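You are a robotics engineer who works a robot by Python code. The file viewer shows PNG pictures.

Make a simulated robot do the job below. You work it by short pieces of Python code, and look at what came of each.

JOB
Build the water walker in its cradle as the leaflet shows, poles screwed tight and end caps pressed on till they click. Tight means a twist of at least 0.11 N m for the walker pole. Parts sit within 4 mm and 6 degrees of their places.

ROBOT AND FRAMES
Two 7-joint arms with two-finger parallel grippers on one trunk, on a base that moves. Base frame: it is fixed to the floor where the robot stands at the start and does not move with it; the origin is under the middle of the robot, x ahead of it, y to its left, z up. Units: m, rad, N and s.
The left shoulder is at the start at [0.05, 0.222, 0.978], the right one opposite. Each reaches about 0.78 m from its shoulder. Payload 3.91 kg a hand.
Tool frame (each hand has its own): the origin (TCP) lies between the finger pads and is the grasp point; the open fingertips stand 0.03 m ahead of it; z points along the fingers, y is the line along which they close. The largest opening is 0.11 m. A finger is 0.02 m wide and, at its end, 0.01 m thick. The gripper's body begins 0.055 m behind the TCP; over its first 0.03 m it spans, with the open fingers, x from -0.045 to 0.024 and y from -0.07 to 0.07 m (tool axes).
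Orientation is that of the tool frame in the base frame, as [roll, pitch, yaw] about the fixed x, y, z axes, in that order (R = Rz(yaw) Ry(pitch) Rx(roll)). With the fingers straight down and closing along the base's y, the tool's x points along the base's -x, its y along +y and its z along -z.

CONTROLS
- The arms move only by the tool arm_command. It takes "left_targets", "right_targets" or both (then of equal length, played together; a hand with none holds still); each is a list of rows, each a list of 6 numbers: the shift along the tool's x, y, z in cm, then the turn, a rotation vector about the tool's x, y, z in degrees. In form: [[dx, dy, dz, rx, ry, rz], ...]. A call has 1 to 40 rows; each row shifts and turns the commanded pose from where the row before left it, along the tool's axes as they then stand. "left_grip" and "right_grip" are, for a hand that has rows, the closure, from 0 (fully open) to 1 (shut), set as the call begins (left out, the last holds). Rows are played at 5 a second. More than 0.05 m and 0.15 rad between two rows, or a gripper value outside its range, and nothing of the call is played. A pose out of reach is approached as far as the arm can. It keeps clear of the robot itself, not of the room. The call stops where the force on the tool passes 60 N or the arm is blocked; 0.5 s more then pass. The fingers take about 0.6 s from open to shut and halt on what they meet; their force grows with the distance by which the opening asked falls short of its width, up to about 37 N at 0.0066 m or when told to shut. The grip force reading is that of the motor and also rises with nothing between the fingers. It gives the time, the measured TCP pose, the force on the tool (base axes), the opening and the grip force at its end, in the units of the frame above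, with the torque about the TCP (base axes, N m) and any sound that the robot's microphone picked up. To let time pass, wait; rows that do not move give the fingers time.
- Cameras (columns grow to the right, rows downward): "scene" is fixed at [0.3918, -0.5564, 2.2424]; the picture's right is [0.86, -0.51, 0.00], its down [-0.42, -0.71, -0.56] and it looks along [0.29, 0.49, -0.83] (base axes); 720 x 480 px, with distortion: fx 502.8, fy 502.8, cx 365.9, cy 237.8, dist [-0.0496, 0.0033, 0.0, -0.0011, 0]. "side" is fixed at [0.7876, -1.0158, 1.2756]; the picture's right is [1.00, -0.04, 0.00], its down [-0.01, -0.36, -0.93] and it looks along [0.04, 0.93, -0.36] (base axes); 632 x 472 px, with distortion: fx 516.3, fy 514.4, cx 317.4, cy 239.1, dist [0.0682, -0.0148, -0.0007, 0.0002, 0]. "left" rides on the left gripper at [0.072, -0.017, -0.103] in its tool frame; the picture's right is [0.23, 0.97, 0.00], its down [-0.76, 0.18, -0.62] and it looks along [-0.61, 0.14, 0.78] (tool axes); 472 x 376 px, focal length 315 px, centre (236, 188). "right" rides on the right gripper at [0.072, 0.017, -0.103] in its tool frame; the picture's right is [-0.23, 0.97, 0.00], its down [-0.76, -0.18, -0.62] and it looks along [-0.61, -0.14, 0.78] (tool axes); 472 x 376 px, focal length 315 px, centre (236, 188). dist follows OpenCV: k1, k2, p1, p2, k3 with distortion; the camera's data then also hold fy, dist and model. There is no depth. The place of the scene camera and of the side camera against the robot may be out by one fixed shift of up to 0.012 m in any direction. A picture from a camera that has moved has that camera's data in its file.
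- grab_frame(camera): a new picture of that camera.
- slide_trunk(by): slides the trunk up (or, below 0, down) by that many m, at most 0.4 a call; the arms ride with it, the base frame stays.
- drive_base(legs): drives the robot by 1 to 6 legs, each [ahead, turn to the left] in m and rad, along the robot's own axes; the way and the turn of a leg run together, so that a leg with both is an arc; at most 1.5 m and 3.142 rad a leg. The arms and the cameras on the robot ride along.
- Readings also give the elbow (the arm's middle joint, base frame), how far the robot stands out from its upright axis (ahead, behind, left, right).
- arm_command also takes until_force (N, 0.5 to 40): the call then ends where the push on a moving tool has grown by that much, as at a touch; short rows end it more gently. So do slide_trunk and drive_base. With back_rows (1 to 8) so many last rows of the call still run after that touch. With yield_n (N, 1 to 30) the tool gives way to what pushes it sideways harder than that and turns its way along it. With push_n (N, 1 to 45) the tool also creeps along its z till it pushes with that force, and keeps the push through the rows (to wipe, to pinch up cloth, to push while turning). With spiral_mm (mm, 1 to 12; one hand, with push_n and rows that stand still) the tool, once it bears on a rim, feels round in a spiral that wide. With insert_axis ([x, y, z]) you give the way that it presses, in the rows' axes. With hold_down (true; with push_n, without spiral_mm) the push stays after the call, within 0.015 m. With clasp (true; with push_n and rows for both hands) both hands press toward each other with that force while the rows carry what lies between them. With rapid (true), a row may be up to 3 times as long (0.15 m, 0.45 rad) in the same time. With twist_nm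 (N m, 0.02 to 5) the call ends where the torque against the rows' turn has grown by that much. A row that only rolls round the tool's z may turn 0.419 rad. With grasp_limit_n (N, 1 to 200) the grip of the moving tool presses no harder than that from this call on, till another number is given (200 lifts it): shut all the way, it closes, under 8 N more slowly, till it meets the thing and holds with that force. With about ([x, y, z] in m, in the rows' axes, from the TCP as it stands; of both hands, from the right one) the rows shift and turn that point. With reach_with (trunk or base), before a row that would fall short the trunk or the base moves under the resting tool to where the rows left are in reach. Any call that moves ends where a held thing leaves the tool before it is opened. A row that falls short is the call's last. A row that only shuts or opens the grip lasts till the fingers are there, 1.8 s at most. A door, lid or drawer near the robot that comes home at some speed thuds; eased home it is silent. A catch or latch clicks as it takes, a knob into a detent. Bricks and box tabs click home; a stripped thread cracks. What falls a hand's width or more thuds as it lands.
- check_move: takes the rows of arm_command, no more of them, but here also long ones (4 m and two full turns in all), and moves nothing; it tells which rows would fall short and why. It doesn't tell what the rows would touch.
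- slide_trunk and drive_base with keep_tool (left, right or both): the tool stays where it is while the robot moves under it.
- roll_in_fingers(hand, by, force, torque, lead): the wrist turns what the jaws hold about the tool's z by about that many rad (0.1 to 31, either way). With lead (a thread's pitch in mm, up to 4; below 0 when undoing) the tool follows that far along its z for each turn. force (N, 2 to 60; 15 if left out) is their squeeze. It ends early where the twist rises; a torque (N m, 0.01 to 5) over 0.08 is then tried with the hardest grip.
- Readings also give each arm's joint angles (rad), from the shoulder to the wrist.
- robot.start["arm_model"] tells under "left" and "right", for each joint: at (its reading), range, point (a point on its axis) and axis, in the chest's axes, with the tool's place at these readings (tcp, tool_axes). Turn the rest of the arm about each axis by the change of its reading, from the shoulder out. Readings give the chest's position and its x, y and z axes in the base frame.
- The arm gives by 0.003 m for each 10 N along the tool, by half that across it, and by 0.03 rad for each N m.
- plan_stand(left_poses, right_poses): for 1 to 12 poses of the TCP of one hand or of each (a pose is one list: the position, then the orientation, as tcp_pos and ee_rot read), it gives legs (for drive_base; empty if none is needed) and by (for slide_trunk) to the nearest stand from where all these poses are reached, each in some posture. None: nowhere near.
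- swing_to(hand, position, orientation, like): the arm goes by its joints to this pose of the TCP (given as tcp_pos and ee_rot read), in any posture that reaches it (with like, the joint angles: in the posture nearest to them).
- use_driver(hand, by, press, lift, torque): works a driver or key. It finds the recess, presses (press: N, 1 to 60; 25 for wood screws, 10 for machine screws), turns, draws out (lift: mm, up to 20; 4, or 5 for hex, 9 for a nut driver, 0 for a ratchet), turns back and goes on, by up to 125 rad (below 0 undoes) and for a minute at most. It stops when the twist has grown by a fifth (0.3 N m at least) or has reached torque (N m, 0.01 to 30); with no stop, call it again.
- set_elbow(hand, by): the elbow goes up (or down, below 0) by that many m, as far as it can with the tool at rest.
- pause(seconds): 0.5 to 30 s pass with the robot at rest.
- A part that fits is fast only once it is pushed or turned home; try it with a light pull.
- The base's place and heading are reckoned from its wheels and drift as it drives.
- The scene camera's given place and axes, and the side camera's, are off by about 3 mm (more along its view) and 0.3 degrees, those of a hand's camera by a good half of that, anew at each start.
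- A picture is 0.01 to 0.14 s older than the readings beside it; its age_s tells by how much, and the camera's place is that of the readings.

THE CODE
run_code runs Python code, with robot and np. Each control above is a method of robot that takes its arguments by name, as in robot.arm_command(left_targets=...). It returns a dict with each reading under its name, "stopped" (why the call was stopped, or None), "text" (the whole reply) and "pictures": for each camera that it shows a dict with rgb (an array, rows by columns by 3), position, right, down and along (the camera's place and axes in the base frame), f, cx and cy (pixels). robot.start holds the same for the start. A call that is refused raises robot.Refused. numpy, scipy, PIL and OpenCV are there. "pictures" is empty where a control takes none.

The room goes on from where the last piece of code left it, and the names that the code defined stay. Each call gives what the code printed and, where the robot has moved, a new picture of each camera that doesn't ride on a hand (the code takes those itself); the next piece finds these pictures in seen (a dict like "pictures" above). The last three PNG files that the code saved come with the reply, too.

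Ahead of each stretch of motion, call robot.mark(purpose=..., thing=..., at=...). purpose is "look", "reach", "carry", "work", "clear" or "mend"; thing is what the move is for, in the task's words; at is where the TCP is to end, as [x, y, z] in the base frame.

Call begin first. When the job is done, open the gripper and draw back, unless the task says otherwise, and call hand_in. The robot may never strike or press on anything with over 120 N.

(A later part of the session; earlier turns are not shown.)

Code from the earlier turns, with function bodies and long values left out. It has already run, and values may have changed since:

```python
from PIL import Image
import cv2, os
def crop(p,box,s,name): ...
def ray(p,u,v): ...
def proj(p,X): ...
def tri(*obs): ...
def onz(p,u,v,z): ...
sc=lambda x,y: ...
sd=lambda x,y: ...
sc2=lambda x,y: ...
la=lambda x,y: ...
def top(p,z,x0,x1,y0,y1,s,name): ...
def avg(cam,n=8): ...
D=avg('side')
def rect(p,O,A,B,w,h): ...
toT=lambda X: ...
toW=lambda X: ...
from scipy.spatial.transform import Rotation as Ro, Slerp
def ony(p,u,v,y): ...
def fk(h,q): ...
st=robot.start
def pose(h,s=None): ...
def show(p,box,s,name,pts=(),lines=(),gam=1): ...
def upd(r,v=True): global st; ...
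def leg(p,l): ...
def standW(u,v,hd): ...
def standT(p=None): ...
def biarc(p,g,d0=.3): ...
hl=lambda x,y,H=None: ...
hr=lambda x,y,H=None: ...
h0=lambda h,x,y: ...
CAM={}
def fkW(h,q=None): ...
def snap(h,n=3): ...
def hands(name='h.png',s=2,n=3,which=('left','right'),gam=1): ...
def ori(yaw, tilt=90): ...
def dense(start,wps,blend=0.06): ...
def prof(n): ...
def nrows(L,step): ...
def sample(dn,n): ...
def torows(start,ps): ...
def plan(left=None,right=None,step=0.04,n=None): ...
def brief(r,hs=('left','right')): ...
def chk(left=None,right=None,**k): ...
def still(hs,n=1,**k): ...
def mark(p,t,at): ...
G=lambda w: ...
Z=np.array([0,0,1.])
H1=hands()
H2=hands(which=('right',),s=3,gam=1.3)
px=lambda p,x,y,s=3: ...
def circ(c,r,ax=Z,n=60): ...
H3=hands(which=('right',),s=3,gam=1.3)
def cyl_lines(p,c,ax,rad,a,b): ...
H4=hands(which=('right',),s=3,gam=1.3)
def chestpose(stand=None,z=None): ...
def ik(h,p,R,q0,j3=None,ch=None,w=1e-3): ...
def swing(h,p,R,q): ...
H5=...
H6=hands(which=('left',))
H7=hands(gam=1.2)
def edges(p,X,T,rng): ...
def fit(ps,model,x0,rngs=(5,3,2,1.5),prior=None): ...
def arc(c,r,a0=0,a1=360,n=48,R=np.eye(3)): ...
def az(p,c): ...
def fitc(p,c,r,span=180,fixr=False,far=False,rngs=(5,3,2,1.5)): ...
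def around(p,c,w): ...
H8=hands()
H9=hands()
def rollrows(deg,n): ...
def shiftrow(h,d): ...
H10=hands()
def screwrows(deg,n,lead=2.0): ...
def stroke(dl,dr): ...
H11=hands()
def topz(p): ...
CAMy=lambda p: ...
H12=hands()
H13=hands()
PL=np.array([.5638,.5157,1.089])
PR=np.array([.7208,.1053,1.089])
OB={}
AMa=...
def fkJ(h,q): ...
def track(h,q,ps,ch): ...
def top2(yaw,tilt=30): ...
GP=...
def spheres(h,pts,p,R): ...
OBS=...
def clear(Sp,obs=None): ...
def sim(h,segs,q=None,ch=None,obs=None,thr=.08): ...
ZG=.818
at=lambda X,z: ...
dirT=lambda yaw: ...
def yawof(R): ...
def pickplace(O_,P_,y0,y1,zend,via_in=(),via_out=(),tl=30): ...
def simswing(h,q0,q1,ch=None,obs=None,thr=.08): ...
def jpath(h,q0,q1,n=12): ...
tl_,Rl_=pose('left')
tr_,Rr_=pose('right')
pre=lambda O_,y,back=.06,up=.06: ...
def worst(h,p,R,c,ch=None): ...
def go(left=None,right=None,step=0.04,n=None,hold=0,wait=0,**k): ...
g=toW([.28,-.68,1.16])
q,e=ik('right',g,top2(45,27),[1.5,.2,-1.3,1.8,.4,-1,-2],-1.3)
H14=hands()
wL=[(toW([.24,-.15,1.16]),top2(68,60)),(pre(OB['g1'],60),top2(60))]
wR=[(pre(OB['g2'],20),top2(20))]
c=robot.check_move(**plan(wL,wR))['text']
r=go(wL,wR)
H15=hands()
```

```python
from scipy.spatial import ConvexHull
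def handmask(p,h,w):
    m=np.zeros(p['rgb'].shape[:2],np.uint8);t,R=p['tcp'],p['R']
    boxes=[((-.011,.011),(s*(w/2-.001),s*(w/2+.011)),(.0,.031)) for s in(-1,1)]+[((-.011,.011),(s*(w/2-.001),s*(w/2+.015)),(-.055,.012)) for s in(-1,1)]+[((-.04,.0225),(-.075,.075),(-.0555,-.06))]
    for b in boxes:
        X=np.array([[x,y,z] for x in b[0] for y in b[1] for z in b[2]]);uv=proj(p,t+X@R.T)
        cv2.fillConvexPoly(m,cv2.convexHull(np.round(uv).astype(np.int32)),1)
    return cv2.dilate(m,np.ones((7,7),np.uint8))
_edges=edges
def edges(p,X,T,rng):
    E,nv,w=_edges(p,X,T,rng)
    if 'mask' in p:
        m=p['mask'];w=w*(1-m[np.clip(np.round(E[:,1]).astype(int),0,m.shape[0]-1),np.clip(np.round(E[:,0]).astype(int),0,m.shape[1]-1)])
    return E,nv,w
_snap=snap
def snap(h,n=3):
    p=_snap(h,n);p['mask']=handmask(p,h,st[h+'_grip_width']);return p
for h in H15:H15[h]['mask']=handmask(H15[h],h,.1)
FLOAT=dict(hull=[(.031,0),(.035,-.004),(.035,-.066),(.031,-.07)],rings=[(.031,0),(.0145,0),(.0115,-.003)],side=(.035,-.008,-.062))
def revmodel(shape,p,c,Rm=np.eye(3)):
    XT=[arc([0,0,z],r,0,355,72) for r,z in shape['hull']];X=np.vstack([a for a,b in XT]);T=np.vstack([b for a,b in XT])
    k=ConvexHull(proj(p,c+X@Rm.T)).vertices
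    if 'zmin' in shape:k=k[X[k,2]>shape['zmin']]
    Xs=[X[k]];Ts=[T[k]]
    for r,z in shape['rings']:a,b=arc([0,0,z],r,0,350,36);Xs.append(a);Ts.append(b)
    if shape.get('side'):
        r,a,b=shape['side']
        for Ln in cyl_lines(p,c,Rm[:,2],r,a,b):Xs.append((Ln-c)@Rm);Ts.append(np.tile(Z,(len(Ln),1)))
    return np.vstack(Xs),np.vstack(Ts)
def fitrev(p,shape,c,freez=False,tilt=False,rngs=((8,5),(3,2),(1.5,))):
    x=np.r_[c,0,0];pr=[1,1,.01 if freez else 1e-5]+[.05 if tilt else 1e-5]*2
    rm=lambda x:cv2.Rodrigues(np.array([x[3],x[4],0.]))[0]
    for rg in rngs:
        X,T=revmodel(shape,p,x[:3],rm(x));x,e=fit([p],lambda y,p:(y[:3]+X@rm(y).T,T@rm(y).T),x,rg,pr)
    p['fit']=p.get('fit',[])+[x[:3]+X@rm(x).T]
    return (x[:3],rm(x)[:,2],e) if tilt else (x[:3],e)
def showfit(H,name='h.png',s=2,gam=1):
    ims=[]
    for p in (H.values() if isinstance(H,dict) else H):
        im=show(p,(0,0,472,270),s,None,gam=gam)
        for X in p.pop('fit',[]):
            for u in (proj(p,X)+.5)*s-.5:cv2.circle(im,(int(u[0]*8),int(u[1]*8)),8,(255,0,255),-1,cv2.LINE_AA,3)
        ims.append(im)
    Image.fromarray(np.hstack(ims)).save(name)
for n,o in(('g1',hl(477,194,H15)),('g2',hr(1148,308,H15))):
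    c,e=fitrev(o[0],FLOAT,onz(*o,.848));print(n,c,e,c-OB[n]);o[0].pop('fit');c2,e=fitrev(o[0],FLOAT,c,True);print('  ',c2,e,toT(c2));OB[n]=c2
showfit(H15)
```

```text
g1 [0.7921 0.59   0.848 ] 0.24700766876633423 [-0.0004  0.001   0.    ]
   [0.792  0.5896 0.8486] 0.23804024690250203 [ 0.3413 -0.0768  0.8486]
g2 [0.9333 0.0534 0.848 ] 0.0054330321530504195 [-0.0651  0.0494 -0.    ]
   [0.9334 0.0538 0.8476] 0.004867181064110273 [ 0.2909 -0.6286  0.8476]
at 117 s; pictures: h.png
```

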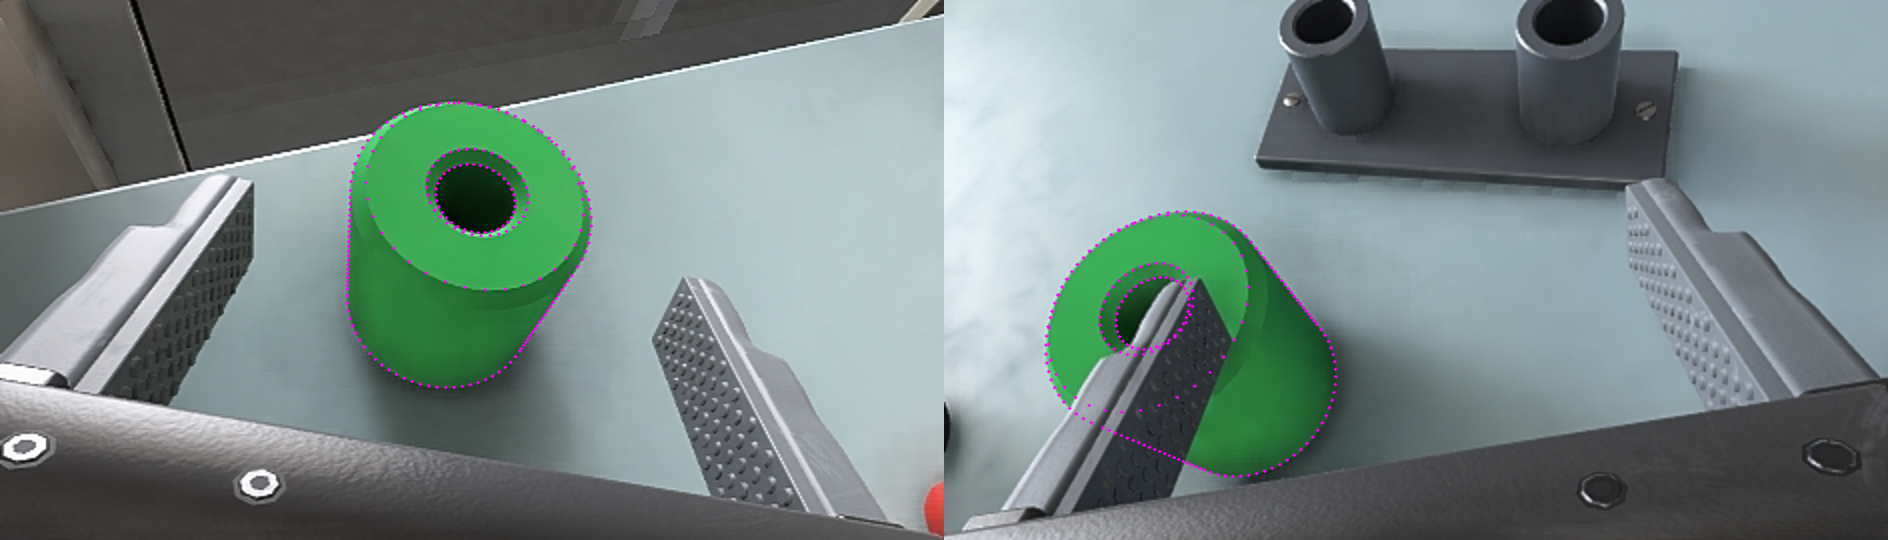

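```python
tr_,Rr_=pose('right')
wL=[(at(OB['g1'],ZG),top2(60))]
wR=[(pre(OB['g2'],42,.022,.075),top2(42),.02),(at(OB['g2'],ZG),top2(45))]
sim('left',[('g',wL)]);sim('right',[('g',wR)])
r=go(wL,wR,step=.03);H16=hands()
for h,n in(('left','g1'),('right','g2')):
    c,e=fitrev(H16[h],FLOAT,OB[n],True);print(n,c,c-OB[n],c-pose(h)[0])
showfit(H16)
```

```text
l g n 4 err 0.000 dq 0.10 q [ 0.72  0.92 -1.3   1.03  0.04 -0.99 -1.13] elb [ 0.03 -0.2   1.08] {'PL.arm': 0.072}
r g n 9 err 0.000 dq 0.06 q [ 0.74  0.43 -1.54  1.5  -0.19 -0.38 -1.98] elb [ 0.05 -0.98  1.02] {'cup1.hand': 0.047, 'cup2.hand': 0.072, 'y1.arm': 0.031, 'y1.hand': 0.023}
t 119.5 stopped: None chest z 1.2275
  >> left joints allow a turn about the tool's z of: [2.094, -6.283]
  >> right joints allow a turn about the tool's z of: [3.316, -2.269]
  left [0.7951 0.588  0.8181] T [ 0.3437 -0.0793  0.8181] z [ 0.1535  0.8527 -0.4993] F [0.0, -0.1, 0.5]  M [0.02, 0.01, -0.02] w 0.1 0.0 
    q [0.714, 0.922, -1.292, 1.035, 0.04, -0.99, -1.14] elbT [ 0.0257 -0.202   1.0849]
  right [0.9313 0.0524 0.818 ] T [ 0.2885 -0.6292  0.818 ] z [ 0.371   0.7841 -0.4976] F [0.3, -0.4, -0.6]  M [-0.01, 0.01, 0.0] w 0.0999 0.2 
    q [0.738, 0.443, -1.545, 1.522, -0.206, -0.394, -1.963] elbT [ 0.0534 -0.9837  1.022 ]
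g1 [0.7921 0.5884 0.8475] [ 0.0001 -0.0012 -0.001 ] [-0.003   0.0004  0.0294]
g2 [0.9287 0.0579 0.8457] [-0.0047  0.0041 -0.0019] [-0.0026  0.0055  0.0277]
at 119 s; pictures: scene, side, h.png
```

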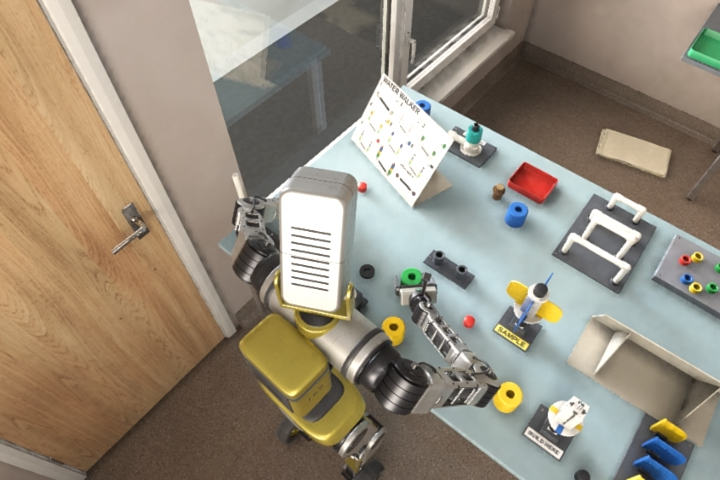

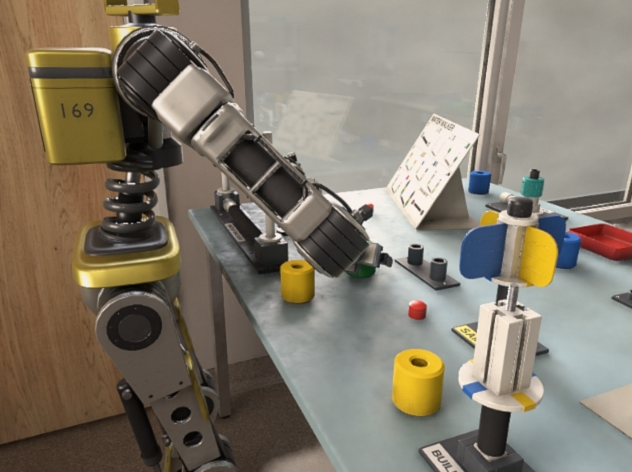

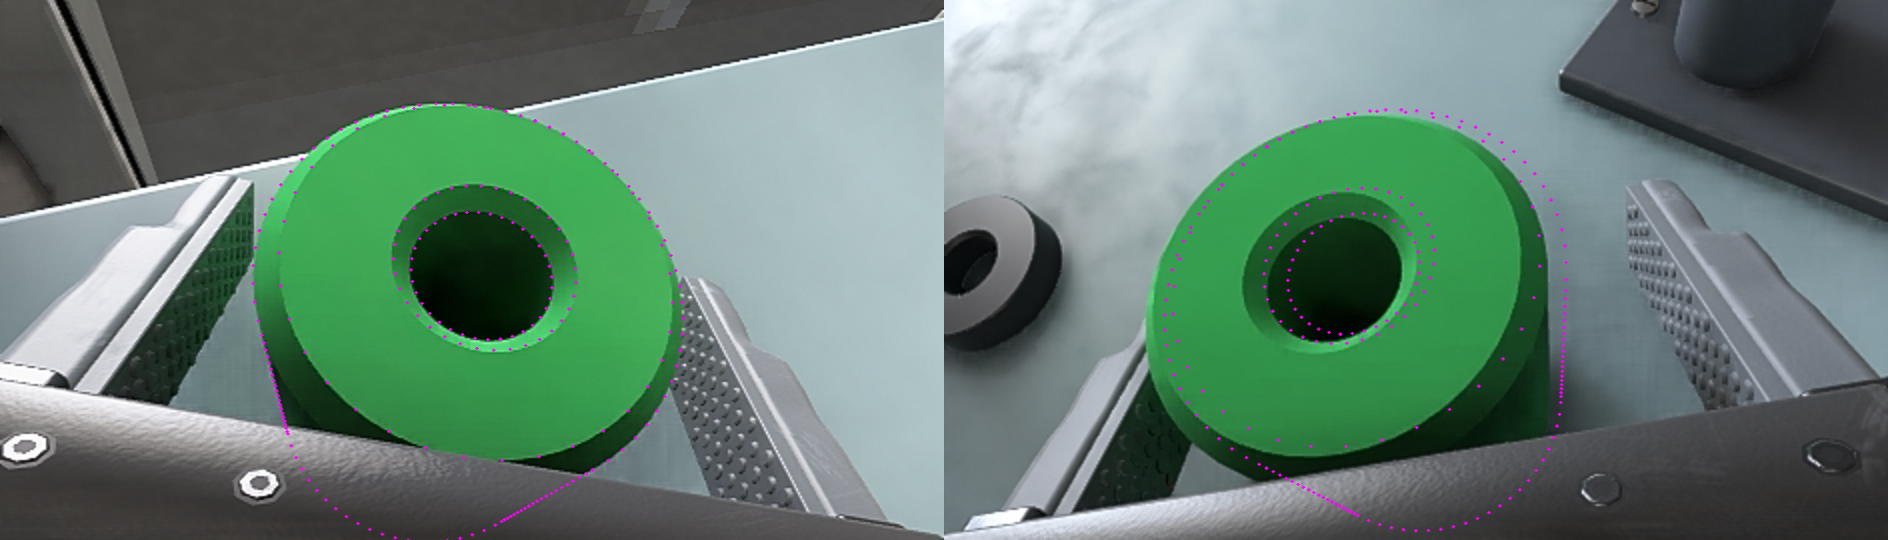

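```python
o=hr(1331,272,H16);c,e=fitrev(o[0],FLOAT,onz(*o,.848),True);print(c,c-OB['g2'],pose('right')[1].T@(c-pose('right')[0]));OB['g2']=c
showfit(H16)
for h in('left','right'):
    A=np.array([H[h]['R'].T@(H[h]['raw']['position']-H[h]['tcp']) for H in(H1,H2,H3,H4,H5,H6,H7,H8,H9,H10,H11,H12,H13,H14,H15,H16) if h in H])
    print(h,A.mean(0),A.std(0));CAM[h]['rawc']=A.mean(0)
    print(' fk',fkW(h)[0]-pose(h)[0],' cam',H16[h]['raw']['position']-pose(h)[1]@CAM[h]['rawc']-pose(h)[0])
```

```text
[0.9254 0.0581 0.8467] [-0.008   0.0043 -0.0008] [ 0.0263 -0.0078 -0.012 ]
left [ 0.0728 -0.0173 -0.1042] [0.0011 0.0011 0.0008]
 fk [-0.0009  0.0005  0.0007]  cam [-0.0002  0.0012  0.0004]
right [ 0.0725  0.017  -0.103 ] [0.0007 0.001  0.0009]
 fk [-0.0006 -0.0004  0.0012]  cam [ 0.0011 -0.0007  0.0016]
at 119 s; pictures: h.png
```

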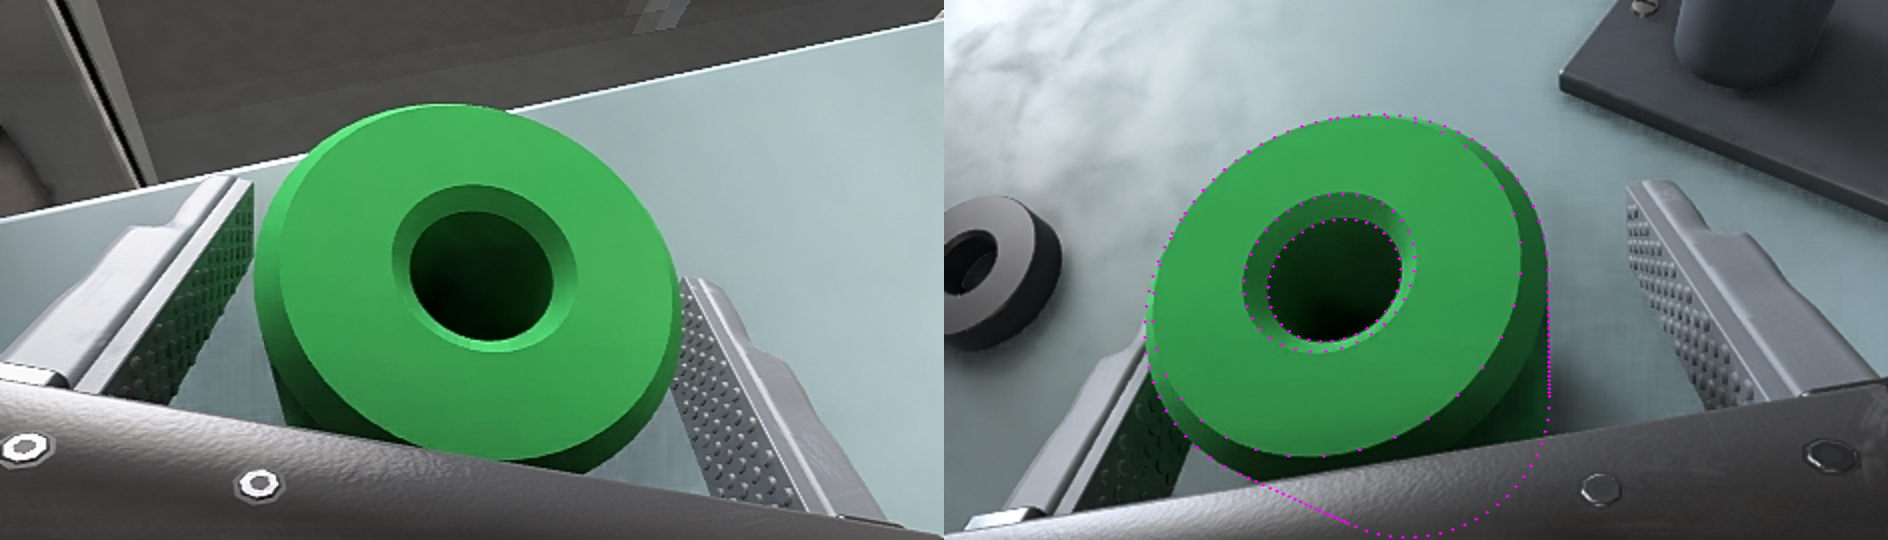

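```python
for h in CAM:
    CAM[h]['rawM']=Ro.from_matrix(np.mean([H[h]['R'].T@np.stack([H[h]['raw'][k] for k in('right','down','along')],1) for H in(H1,H2,H3,H4,H5,H6,H7,H8,H9,H10,H11,H12,H13,H14,H15,H16) if h in H],0)).as_matrix()
def upd(r,v=True):
    global st
    st=dict(st);st.update({k:x for k,x in r.items() if k!='pictures'})
    for h in('left','right'):
        p=robot.grab_frame(camera=h)['pictures'][h];t,R=pose(h)
        R2=np.stack([p[k] for k in('right','down','along')],1)@CAM[h]['rawM'].T
        R=Ro.from_matrix((R+R2)/2).as_matrix();t2=p['position']-R@CAM[h]['rawc']
        if np.linalg.norm(t2-t)>.005:print('!! pose differs',h,t2-t)
        st[h+'_tcp_pos']=(t+t2)/2;st[h+'_ee_rot']=Ro.from_matrix(R).as_euler('xyz')
    if v: print(r['text'])
    return r
OB['g1']=np.array([.7921,.5884,.8475])
r=go([(at(OB['g1'],ZG),top2(60))],[(at(OB['g2'],ZG),top2(45))],n=1,hold=5,left_grip=1.,right_grip=1.,grasp_limit_n=18)
HOLD={}
def inhand(H,shape=FLOAT,dz=.03):
    for h,p in H.items():
        t,R=pose(h);c,e=fitrev(p,shape,t+dz*Z,True,rngs=((12,8),(5,3)));p.pop('fit');c,a,e=fitrev(p,shape,c,True,True);HOLD[h]=(R.T@(c-t),R.T@a);print(h,'top-tcp',c-t,'axis',a,round(e,2))
    showfit(H)
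H17=hands();inhand(H17)
```

```text
t 120.9 stopped: None chest z 1.2275
  >> left joints allow a turn about the tool's z of: [2.094, -6.283]
  >> right joints allow a turn about the tool's z of: [3.142, -2.269]
  left [0.7927 0.5903 0.8178] T [ 0.3422 -0.0764  0.8178] z [ 0.1437  0.8557 -0.4971] F [0.0, 0.7, 0.2] [-0.07, 0.13, 0.03] M [0.02, 0.01, 0.0] w 0.0694 15.8 
    q [0.71, 0.922, -1.292, 1.031, 0.038, -0.997, -1.136] elbT [ 0.0257 -0.202   1.0849]
  right [0.9253 0.0574 0.8187] T [ 0.2846 -0.6225  0.8187] z [ 0.3589  0.7888 -0.499 ] F [0.2, 0.8, 0.2] [-0.16, 0.08, 0.32] M [-0.04, 0.01, 0.0] w 0.0694 16.8 
    q [0.74, 0.431, -1.553, 1.524, -0.206, -0.4, -1.967] elbT [ 0.0555 -0.9846  1.0223]
left top-tcp [-0.0001 -0.0001  0.0306] axis [-0.0032 -0.0054  1.    ] 0.18
right top-tcp [-0.      0.0009  0.0287] axis [0.0035 0.0012 1.    ] 0.02
at 121 s; pictures: scene, side, h.png
```

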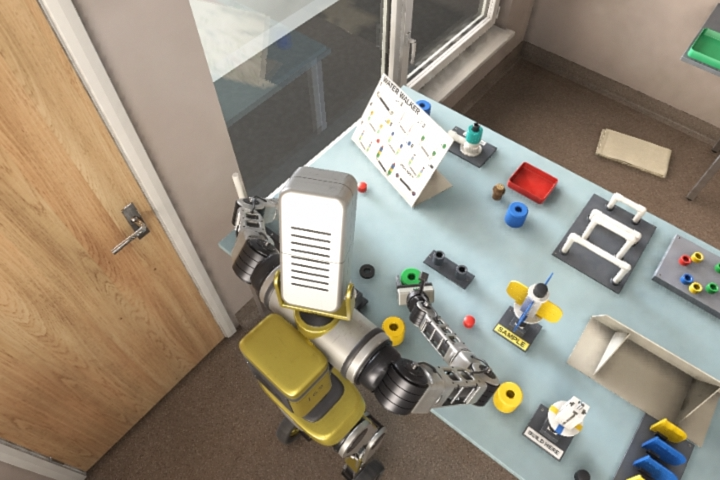

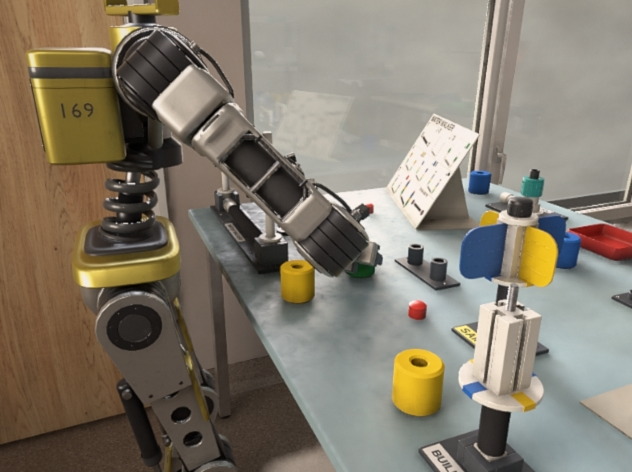

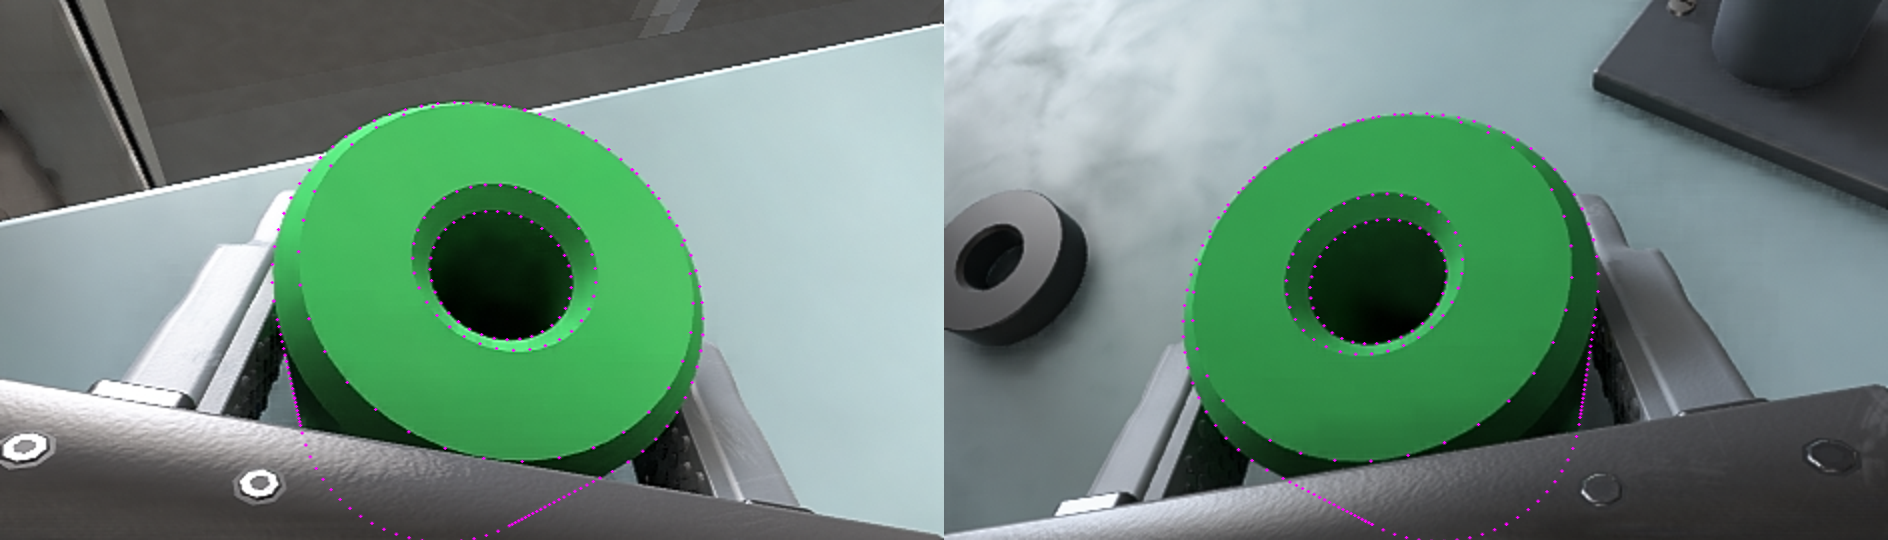

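```python
GP0=GP.copy()
def withfloat(on):
    global GP
    GP=np.vstack([[[-.02*.866,0,.01,.04],[.01*.866,0,-.005,.04]],GP0]) if on else GP0
withfloat(True)
tl_,Rl_=pose('left');tr_,Rr_=pose('right')
wL=[(tl_+.12*Z,),(toW([.26,-.09,1.17]),top2(55),.07),(at(PL,1.17),top2(45),.025),(at(PL,1.141),)]
wR=[(tr_+.12*Z,),(toW([.25,-.62,1.17]),top2(45),.07),(at(PR,1.17),top2(45),.025),(at(PR,1.141),)]
for h,w,P_ in(('left',wL,PL),('right',wR,PR)):sim(h,[('c',w),('d',[(at(P_,.891),)]),('b',[(at(P_,.93)-.085*dirT(45),)])])
def gochk(left=None,right=None,**k):
    c=robot.check_move(**plan(left,right,k.get('step',.04),k.get('n')))['text'];assert c.startswith('every'),c
    return go(left,right,**k)
print(robot.check_move(**plan(wL,wR))['text'])
```

```text
l c n 17 err 0.000 dq 0.08 q [ 1.22  2.39 -1.41  2.36  0.63 -0.79 -1.77] elb [-0.3 -0.2  1.3] {'PL.arm': 0.053, 'PL.hand': -0.008}
l d n 10 err 0.000 dq 0.24 q [ 1.54  1.89 -2.52  1.98 -0.46 -0.92 -0.83] elb [-0.19 -0.14  1.21] {'PL.hand': -0.04}
l b n 4 err 0.000 dq 0.07 q [ 1.4   2.13 -2.48  2.31 -0.58 -1.02 -0.93] elb [-0.25 -0.16  1.24] {'PL.hand': -0.04}
r c n 17 err 0.000 dq 0.07 q [ 1.59 -0.03 -1.54  2.31  0.55 -1.52 -1.61] elb [ 0.17 -0.85  1.23] {'PR.hand': -0.008, 'cup1.hand': 0.052, 'y1.arm': 0.03, 'y1.hand': 0.025}
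r d n 10 err 0.000 dq 0.05 q [ 1.15 -0.05 -2.2   1.93 -0.19 -1.27 -1.33] elb [ 0.14 -0.85  1.1 ] {'PR.hand': -0.04, 'y1.hand': 0.052}
r b n 4 err 0.000 dq 0.07 q [ 1.15  0.03 -2.27  2.28 -0.26 -1.55 -1.36] elb [ 0.14 -0.87  1.1 ] {'PR.hand': -0.04, 'y1.hand': 0.052}
every row is in reach
at 121 s; pictures: scene, side
```

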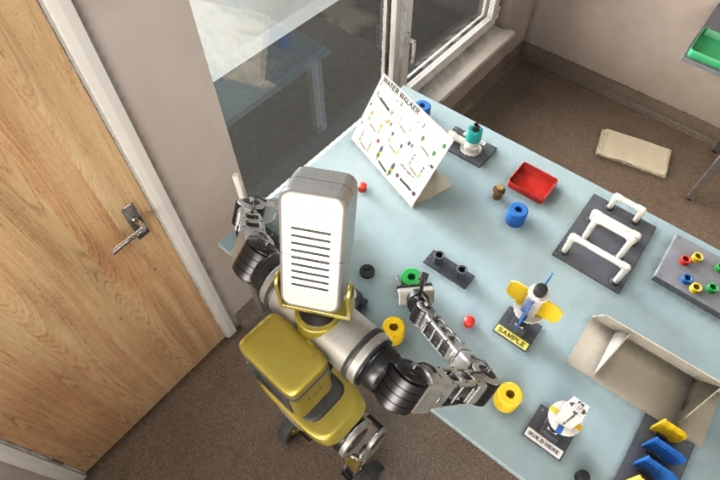

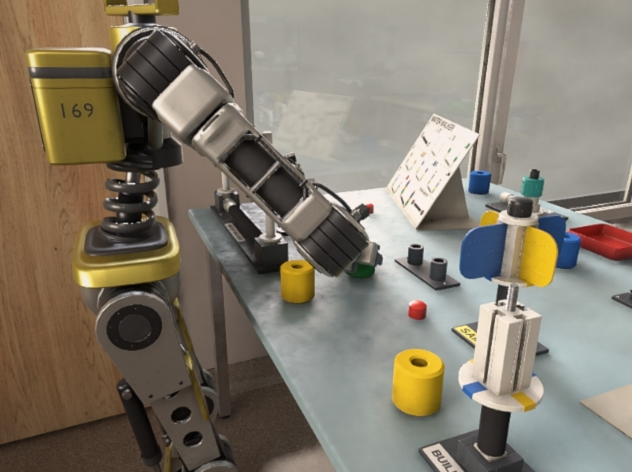

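```python
withfloat(False)
wL=[(tl_+.12*Z,),(toW([.26,-.09,1.17]),top2(58),.07),(at(PL,1.17),top2(55),.025),(at(PL,1.141),)]
sim('left',[('c',wL),('d',[(at(PL,.891),)]),('b',[(at(PL,.93)-.085*dirT(55),)])])
mark('carry','green floats',at(PL,.891))
r=gochk(wL,wR);H18=hands();inhand(H18)
def bottom(h,d=.07):
    t,R=pose(h);return t+R@(HOLD[h][0]-d*HOLD[h][1])
print(bottom('left')-PL,bottom('right')-PR)
S2=avg('scene',3);show(S2,around(S2,PL,40),8,'a.png');
```

```text
l c n 17 err 0.000 dq 0.08 q [ 1.18  2.3  -1.35  2.39  0.6  -1.04 -1.59] elb [-0.27 -0.18  1.3 ] {'PL.arm': 0.054, 'PL.hand': 0.054}
l d n 10 err 0.000 dq 0.07 q [ 1.27  1.73 -2.32  2.   -0.26 -1.14 -0.71] elb [-0.14 -0.13  1.22] {'PL.hand': 0.024}
l b n 4 err 0.000 dq 0.07 q [ 1.22  1.87 -2.34  2.35 -0.35 -1.37 -0.77] elb [-0.18 -0.13  1.24] {'PL.hand': 0.027}
t 124.7 stopped: None chest z 1.2273
  >> left joints allow a turn about the tool's z of: [2.094, -5.76]
  >> right joints allow a turn about the tool's z of: [2.793, -2.443]
  left [0.5612 0.5143 1.1415] T [ 0.0987 -0.0686  1.1415] z [ 0.2239  0.8345 -0.5035] F [0.3, -0.2, -1.0]  M [-0.02, -0.02, 0.0] w 0.0693 15.4 
    q [1.185, 2.321, -1.353, 2.393, 0.604, -1.033, -1.595] elbT [-0.2776 -0.1864  1.3013]
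  right [0.7226 0.1068 1.1405] T [ 0.111  -0.5067  1.1405] z [ 0.3644  0.7845 -0.5018] F [-0.6, 0.0, -0.5]  M [-0.02, -0.03, 0.01] w 0.0692 16.1 
    q [1.564, -0.026, -1.536, 2.297, 0.546, -1.525, -1.632] elbT [ 0.1699 -0.8521  1.2265]
left top-tcp [-0.0002  0.0002  0.0306] axis [-0.0091  0.0074  0.9999] 0.19
right top-tcp [0.     0.001  0.0289] axis [0.0076 0.0085 0.9999] 0.18
[-0.0021 -0.0017  0.0131] [0.0013 0.002  0.0103]
at 125 s; pictures: scene, side, h.png, a.png
```

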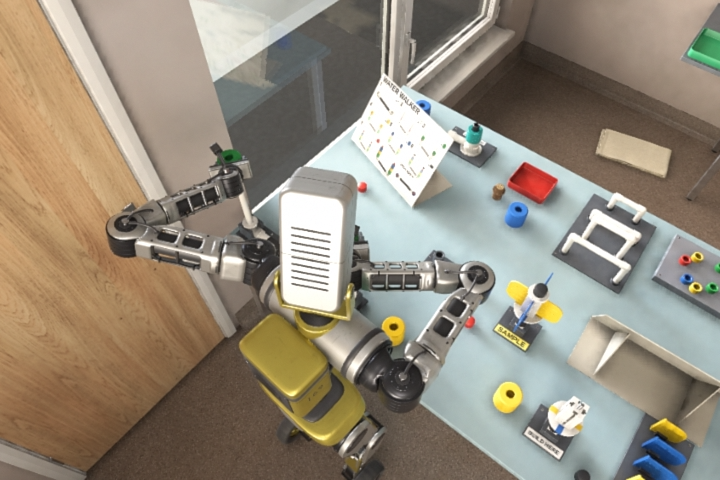

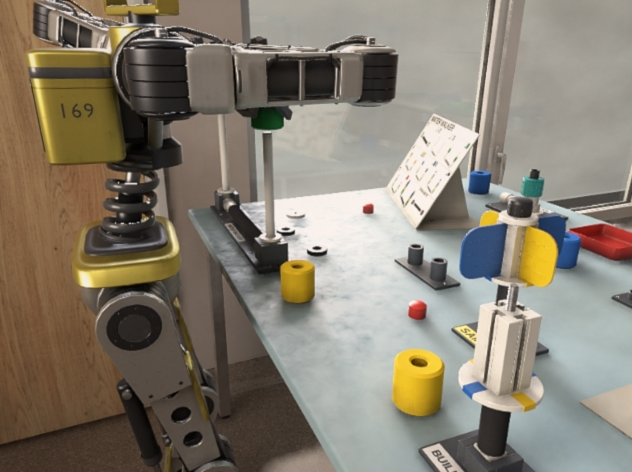

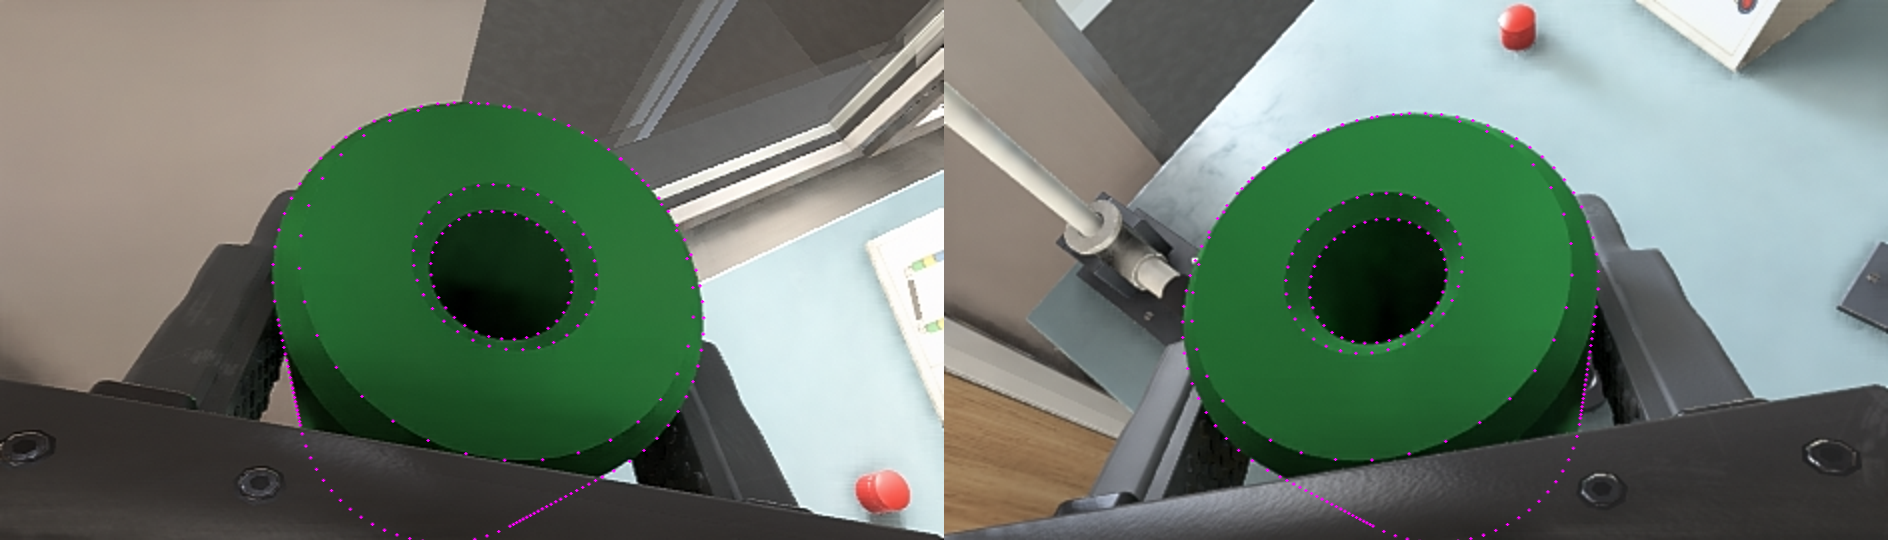

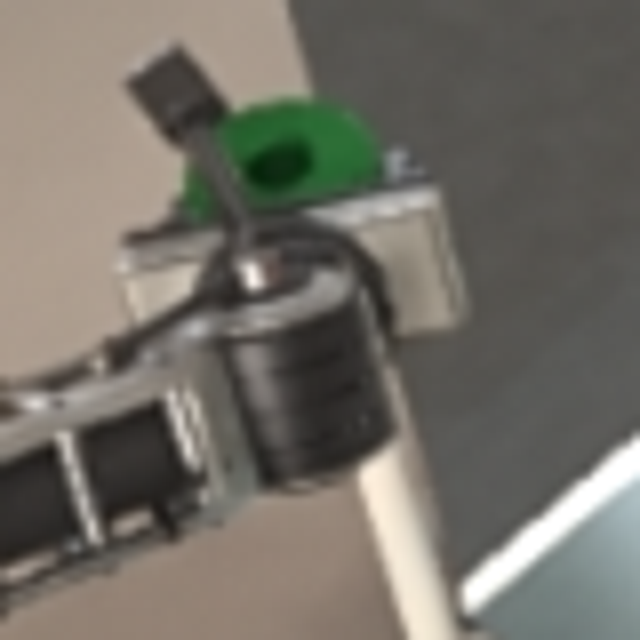

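```python
PP={'left':PL,'right':PR}
def onpole(h,zb,H_=.07,R=None):
    # tool pose that puts the held part upright with its bottom centre on the pole axis at height zb
    R=pose(h)[1] if R is None else R;a=R@HOLD[h][1];R=Ro.from_rotvec(np.cross(a,Z)*.7).as_matrix()@R
    return at(PP[h],zb+H_/2)-R@(HOLD[h][0]-H_/2*HOLD[h][1]),R
w={h:[onpole(h,1.095)+(.003,),onpole(h,1.05)] for h in PP}
r=go(**w,step=.006,until_force=10)
```

```text
t 127.6 stopped: None chest z 1.2273
  >> left joints allow a turn about the tool's z of: [2.793, -5.411]
  >> right joints allow a turn about the tool's z of: [2.618, -2.269]
  left [0.5641 0.5174 1.0885] T [ 0.1025 -0.0667  1.0885] z [ 0.2273  0.8352 -0.5007] F [0.5, 0.4, -0.1]  M [0.0, 0.05, 0.0] w 0.0693 16.2 
    q [1.185, 2.243, -1.562, 2.368, 0.354, -1.014, -1.435] elbT [-0.2592 -0.1733  1.2915]
  right [0.7206 0.1046 1.0926] T [ 0.1084 -0.5081  1.0926] z [ 0.3662  0.7879 -0.495 ] F [-0.2, 0.3, -0.1]  M [-0.01, 0.02, -0.03] w 0.0692 15.7 
    q [1.489, -0.024, -1.7, 2.3, 0.372, -1.497, -1.566] elbT [ 0.1681 -0.852   1.1997]
at 128 s; pictures: scene, side
```

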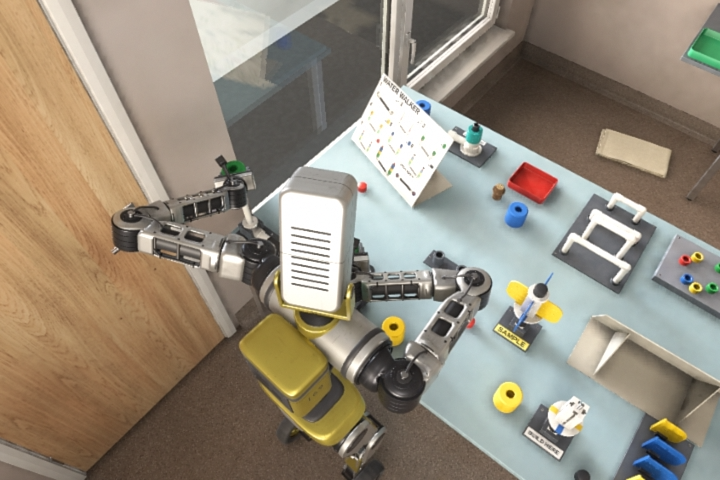

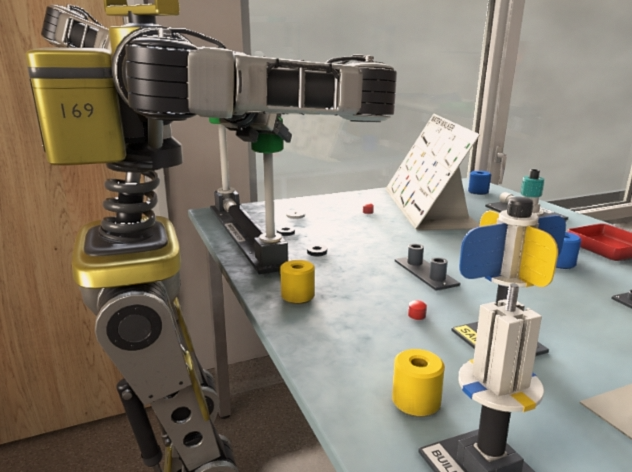

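```python
w={h:[onpole(h,.8525)] for h in PP}
r=gochk(**w,step=.015);H19=hands();inhand(H19);print(bottom('left'),bottom('right'))
```

```text
t 131.4 stopped: None chest z 1.2285
  >> left joints allow a turn about the tool's z of: [2.269, -3.84]
  >> right joints allow a turn about the tool's z of: [2.618, -2.094]
  left [0.5651 0.5163 0.8931] T [ 0.1031 -0.068   0.8931] z [ 0.2281  0.8347 -0.5012] F [-0.6, 0.1, -0.2]  M [0.02, 0.01, -0.01] w 0.0693 16.0 
    q [1.138, 1.723, -2.203, 2.004, -0.257, -1.138, -0.693] elbT [-0.131  -0.1248  1.2296]
  right [0.7217 0.105  0.8938] T [ 0.1096 -0.5081  0.8938] z [ 0.3693  0.7863 -0.4953] F [0.9, 0.1, 0.3]  M [-0.02, 0.0, 0.03] w 0.0692 15.7 
    q [1.143, -0.044, -2.19, 1.941, -0.192, -1.281, -1.354] elbT [ 0.137  -0.8492  1.0933]
left top-tcp [0.0002 0.0001 0.0301] axis [-0.0048 -0.0125  0.9999] 0.0
right top-tcp [-0.0004  0.001   0.0287] axis [-0.0097 -0.001   1.    ] 0.0
[0.5657 0.5173 0.8532] [0.722  0.1061 0.8524]
at 131 s; pictures: scene, side, h.png
```

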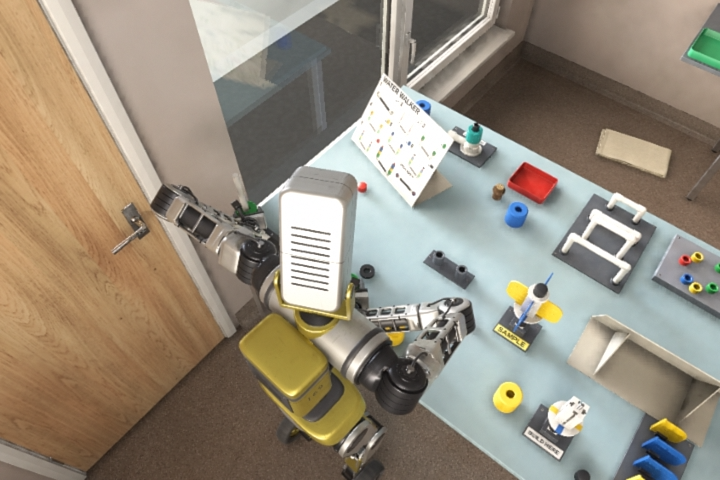

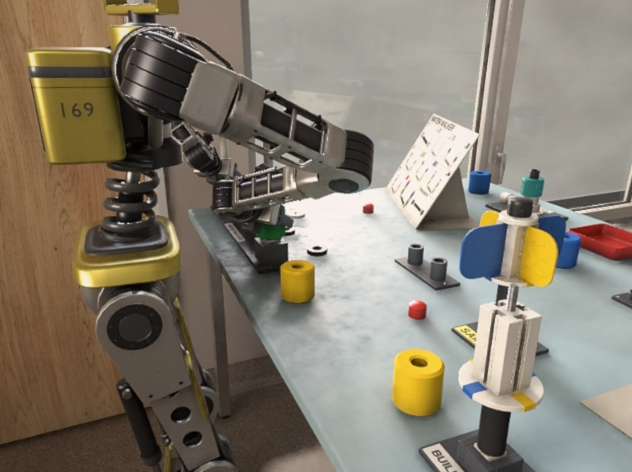

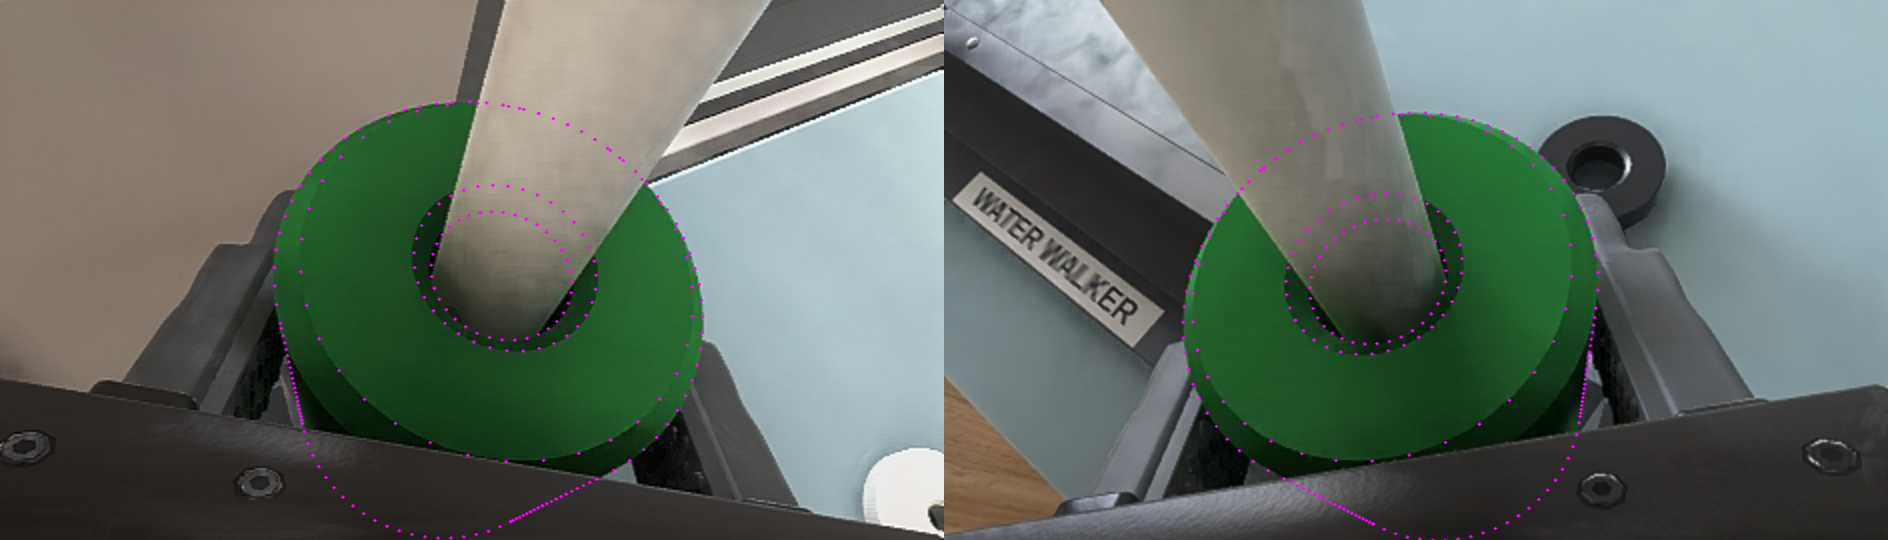

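```python
tl_,Rl_=pose('left');tr_,Rr_=pose('right')
mark('clear','green floats',tl_-.075*dirT(55)+.06*Z)
r=gochk([(tl_-.075*dirT(55)+.06*Z,)],[(tr_-.075*dirT(45)+.06*Z,)],wait=2,left_grip=G(.10),right_grip=G(.10))
H20=hands()
ONP=dict(hull=FLOAT['hull'],rings=[(.031,0)],side=FLOAT['side'])
def fitpole(p,c,z0,z1):
    def m(x,p):
        L_=cyl_lines(p,np.array([x[0],x[1],0]),Z,.0105,z0,z1);X=np.vstack(L_);return X,np.tile(Z,(len(X),1))
    x,e=fit([p],m,c[:2],(6,4,2,1.5));p['fit']=p.get('fit',[])+[m(x,p)[0]];return np.r_[x,1.089]
for h in PP:
    c,e=fitrev(H20[h],ONP,at(PP[h],.921),True);print(h,c,c-PP[h],fitpole(H20[h],c,.925,1.0)-PP[h])
showfit(H20)
OBS['build']=(np.array([1.016,-.528,1.03]),.055);OBS.pop('y1');OBS.pop('y2');OBS['GL']=(at(PL,.921),.035);OBS['GR']=(at(PR,.921),.035)
for u in(-.33,-.37):
    ch=chestpose((u,-.642,-2.1));print(u)
    q=sim('right',pickplace(OB['y2'],PR,-40,35,.961,[],[(toW([.13,-.68,1.17]),top2(15))]),None,ch)
    q=sim('left',pickplace(OB['y1'],PL,-35,40,.961,[(toW([-.03,-.3,.96]),top2(10)),(toW([-.025,-.55,.94]),top2(-30))],[(toW([.11,-.68,1.17]),top2(-35)),(toW([.15,-.4,1.17]),top2(0))]),None,ch)
```

```text
Traceback (most recent call last):
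  File "code55", line 4, in <module>
    r=gochk([(tl_-.075*dirT(55)+.06*Z,)],[(tr_-.075*dirT(45)+.06*Z,)],wait=2,left_grip=G(.10),right_grip=G(.10))
  File "code51", line 12, in gochk
    c=robot.check_move(**plan(left,right,k.get('step',.04),k.get('n')))['text'];assert c.startswith('every'),c
                                                                                       ~~~~~~~~~~~~^^^^^^^^^
AssertionError: right hand would fall short: row 3, 4 (row 3: the arm would meet the robot's body; short by 0.037 m and 0.0 rad; no clear posture reaches the last pose from here; it does with the base -0.1 m ahead and 0.0 to the left; it does with the tool turned by [0.052, 0.122, 0.227] rad about the base axes; with reach_with the robot looks for a place from which the rows are in reach)
at 131 s; pictures: scene, side
```

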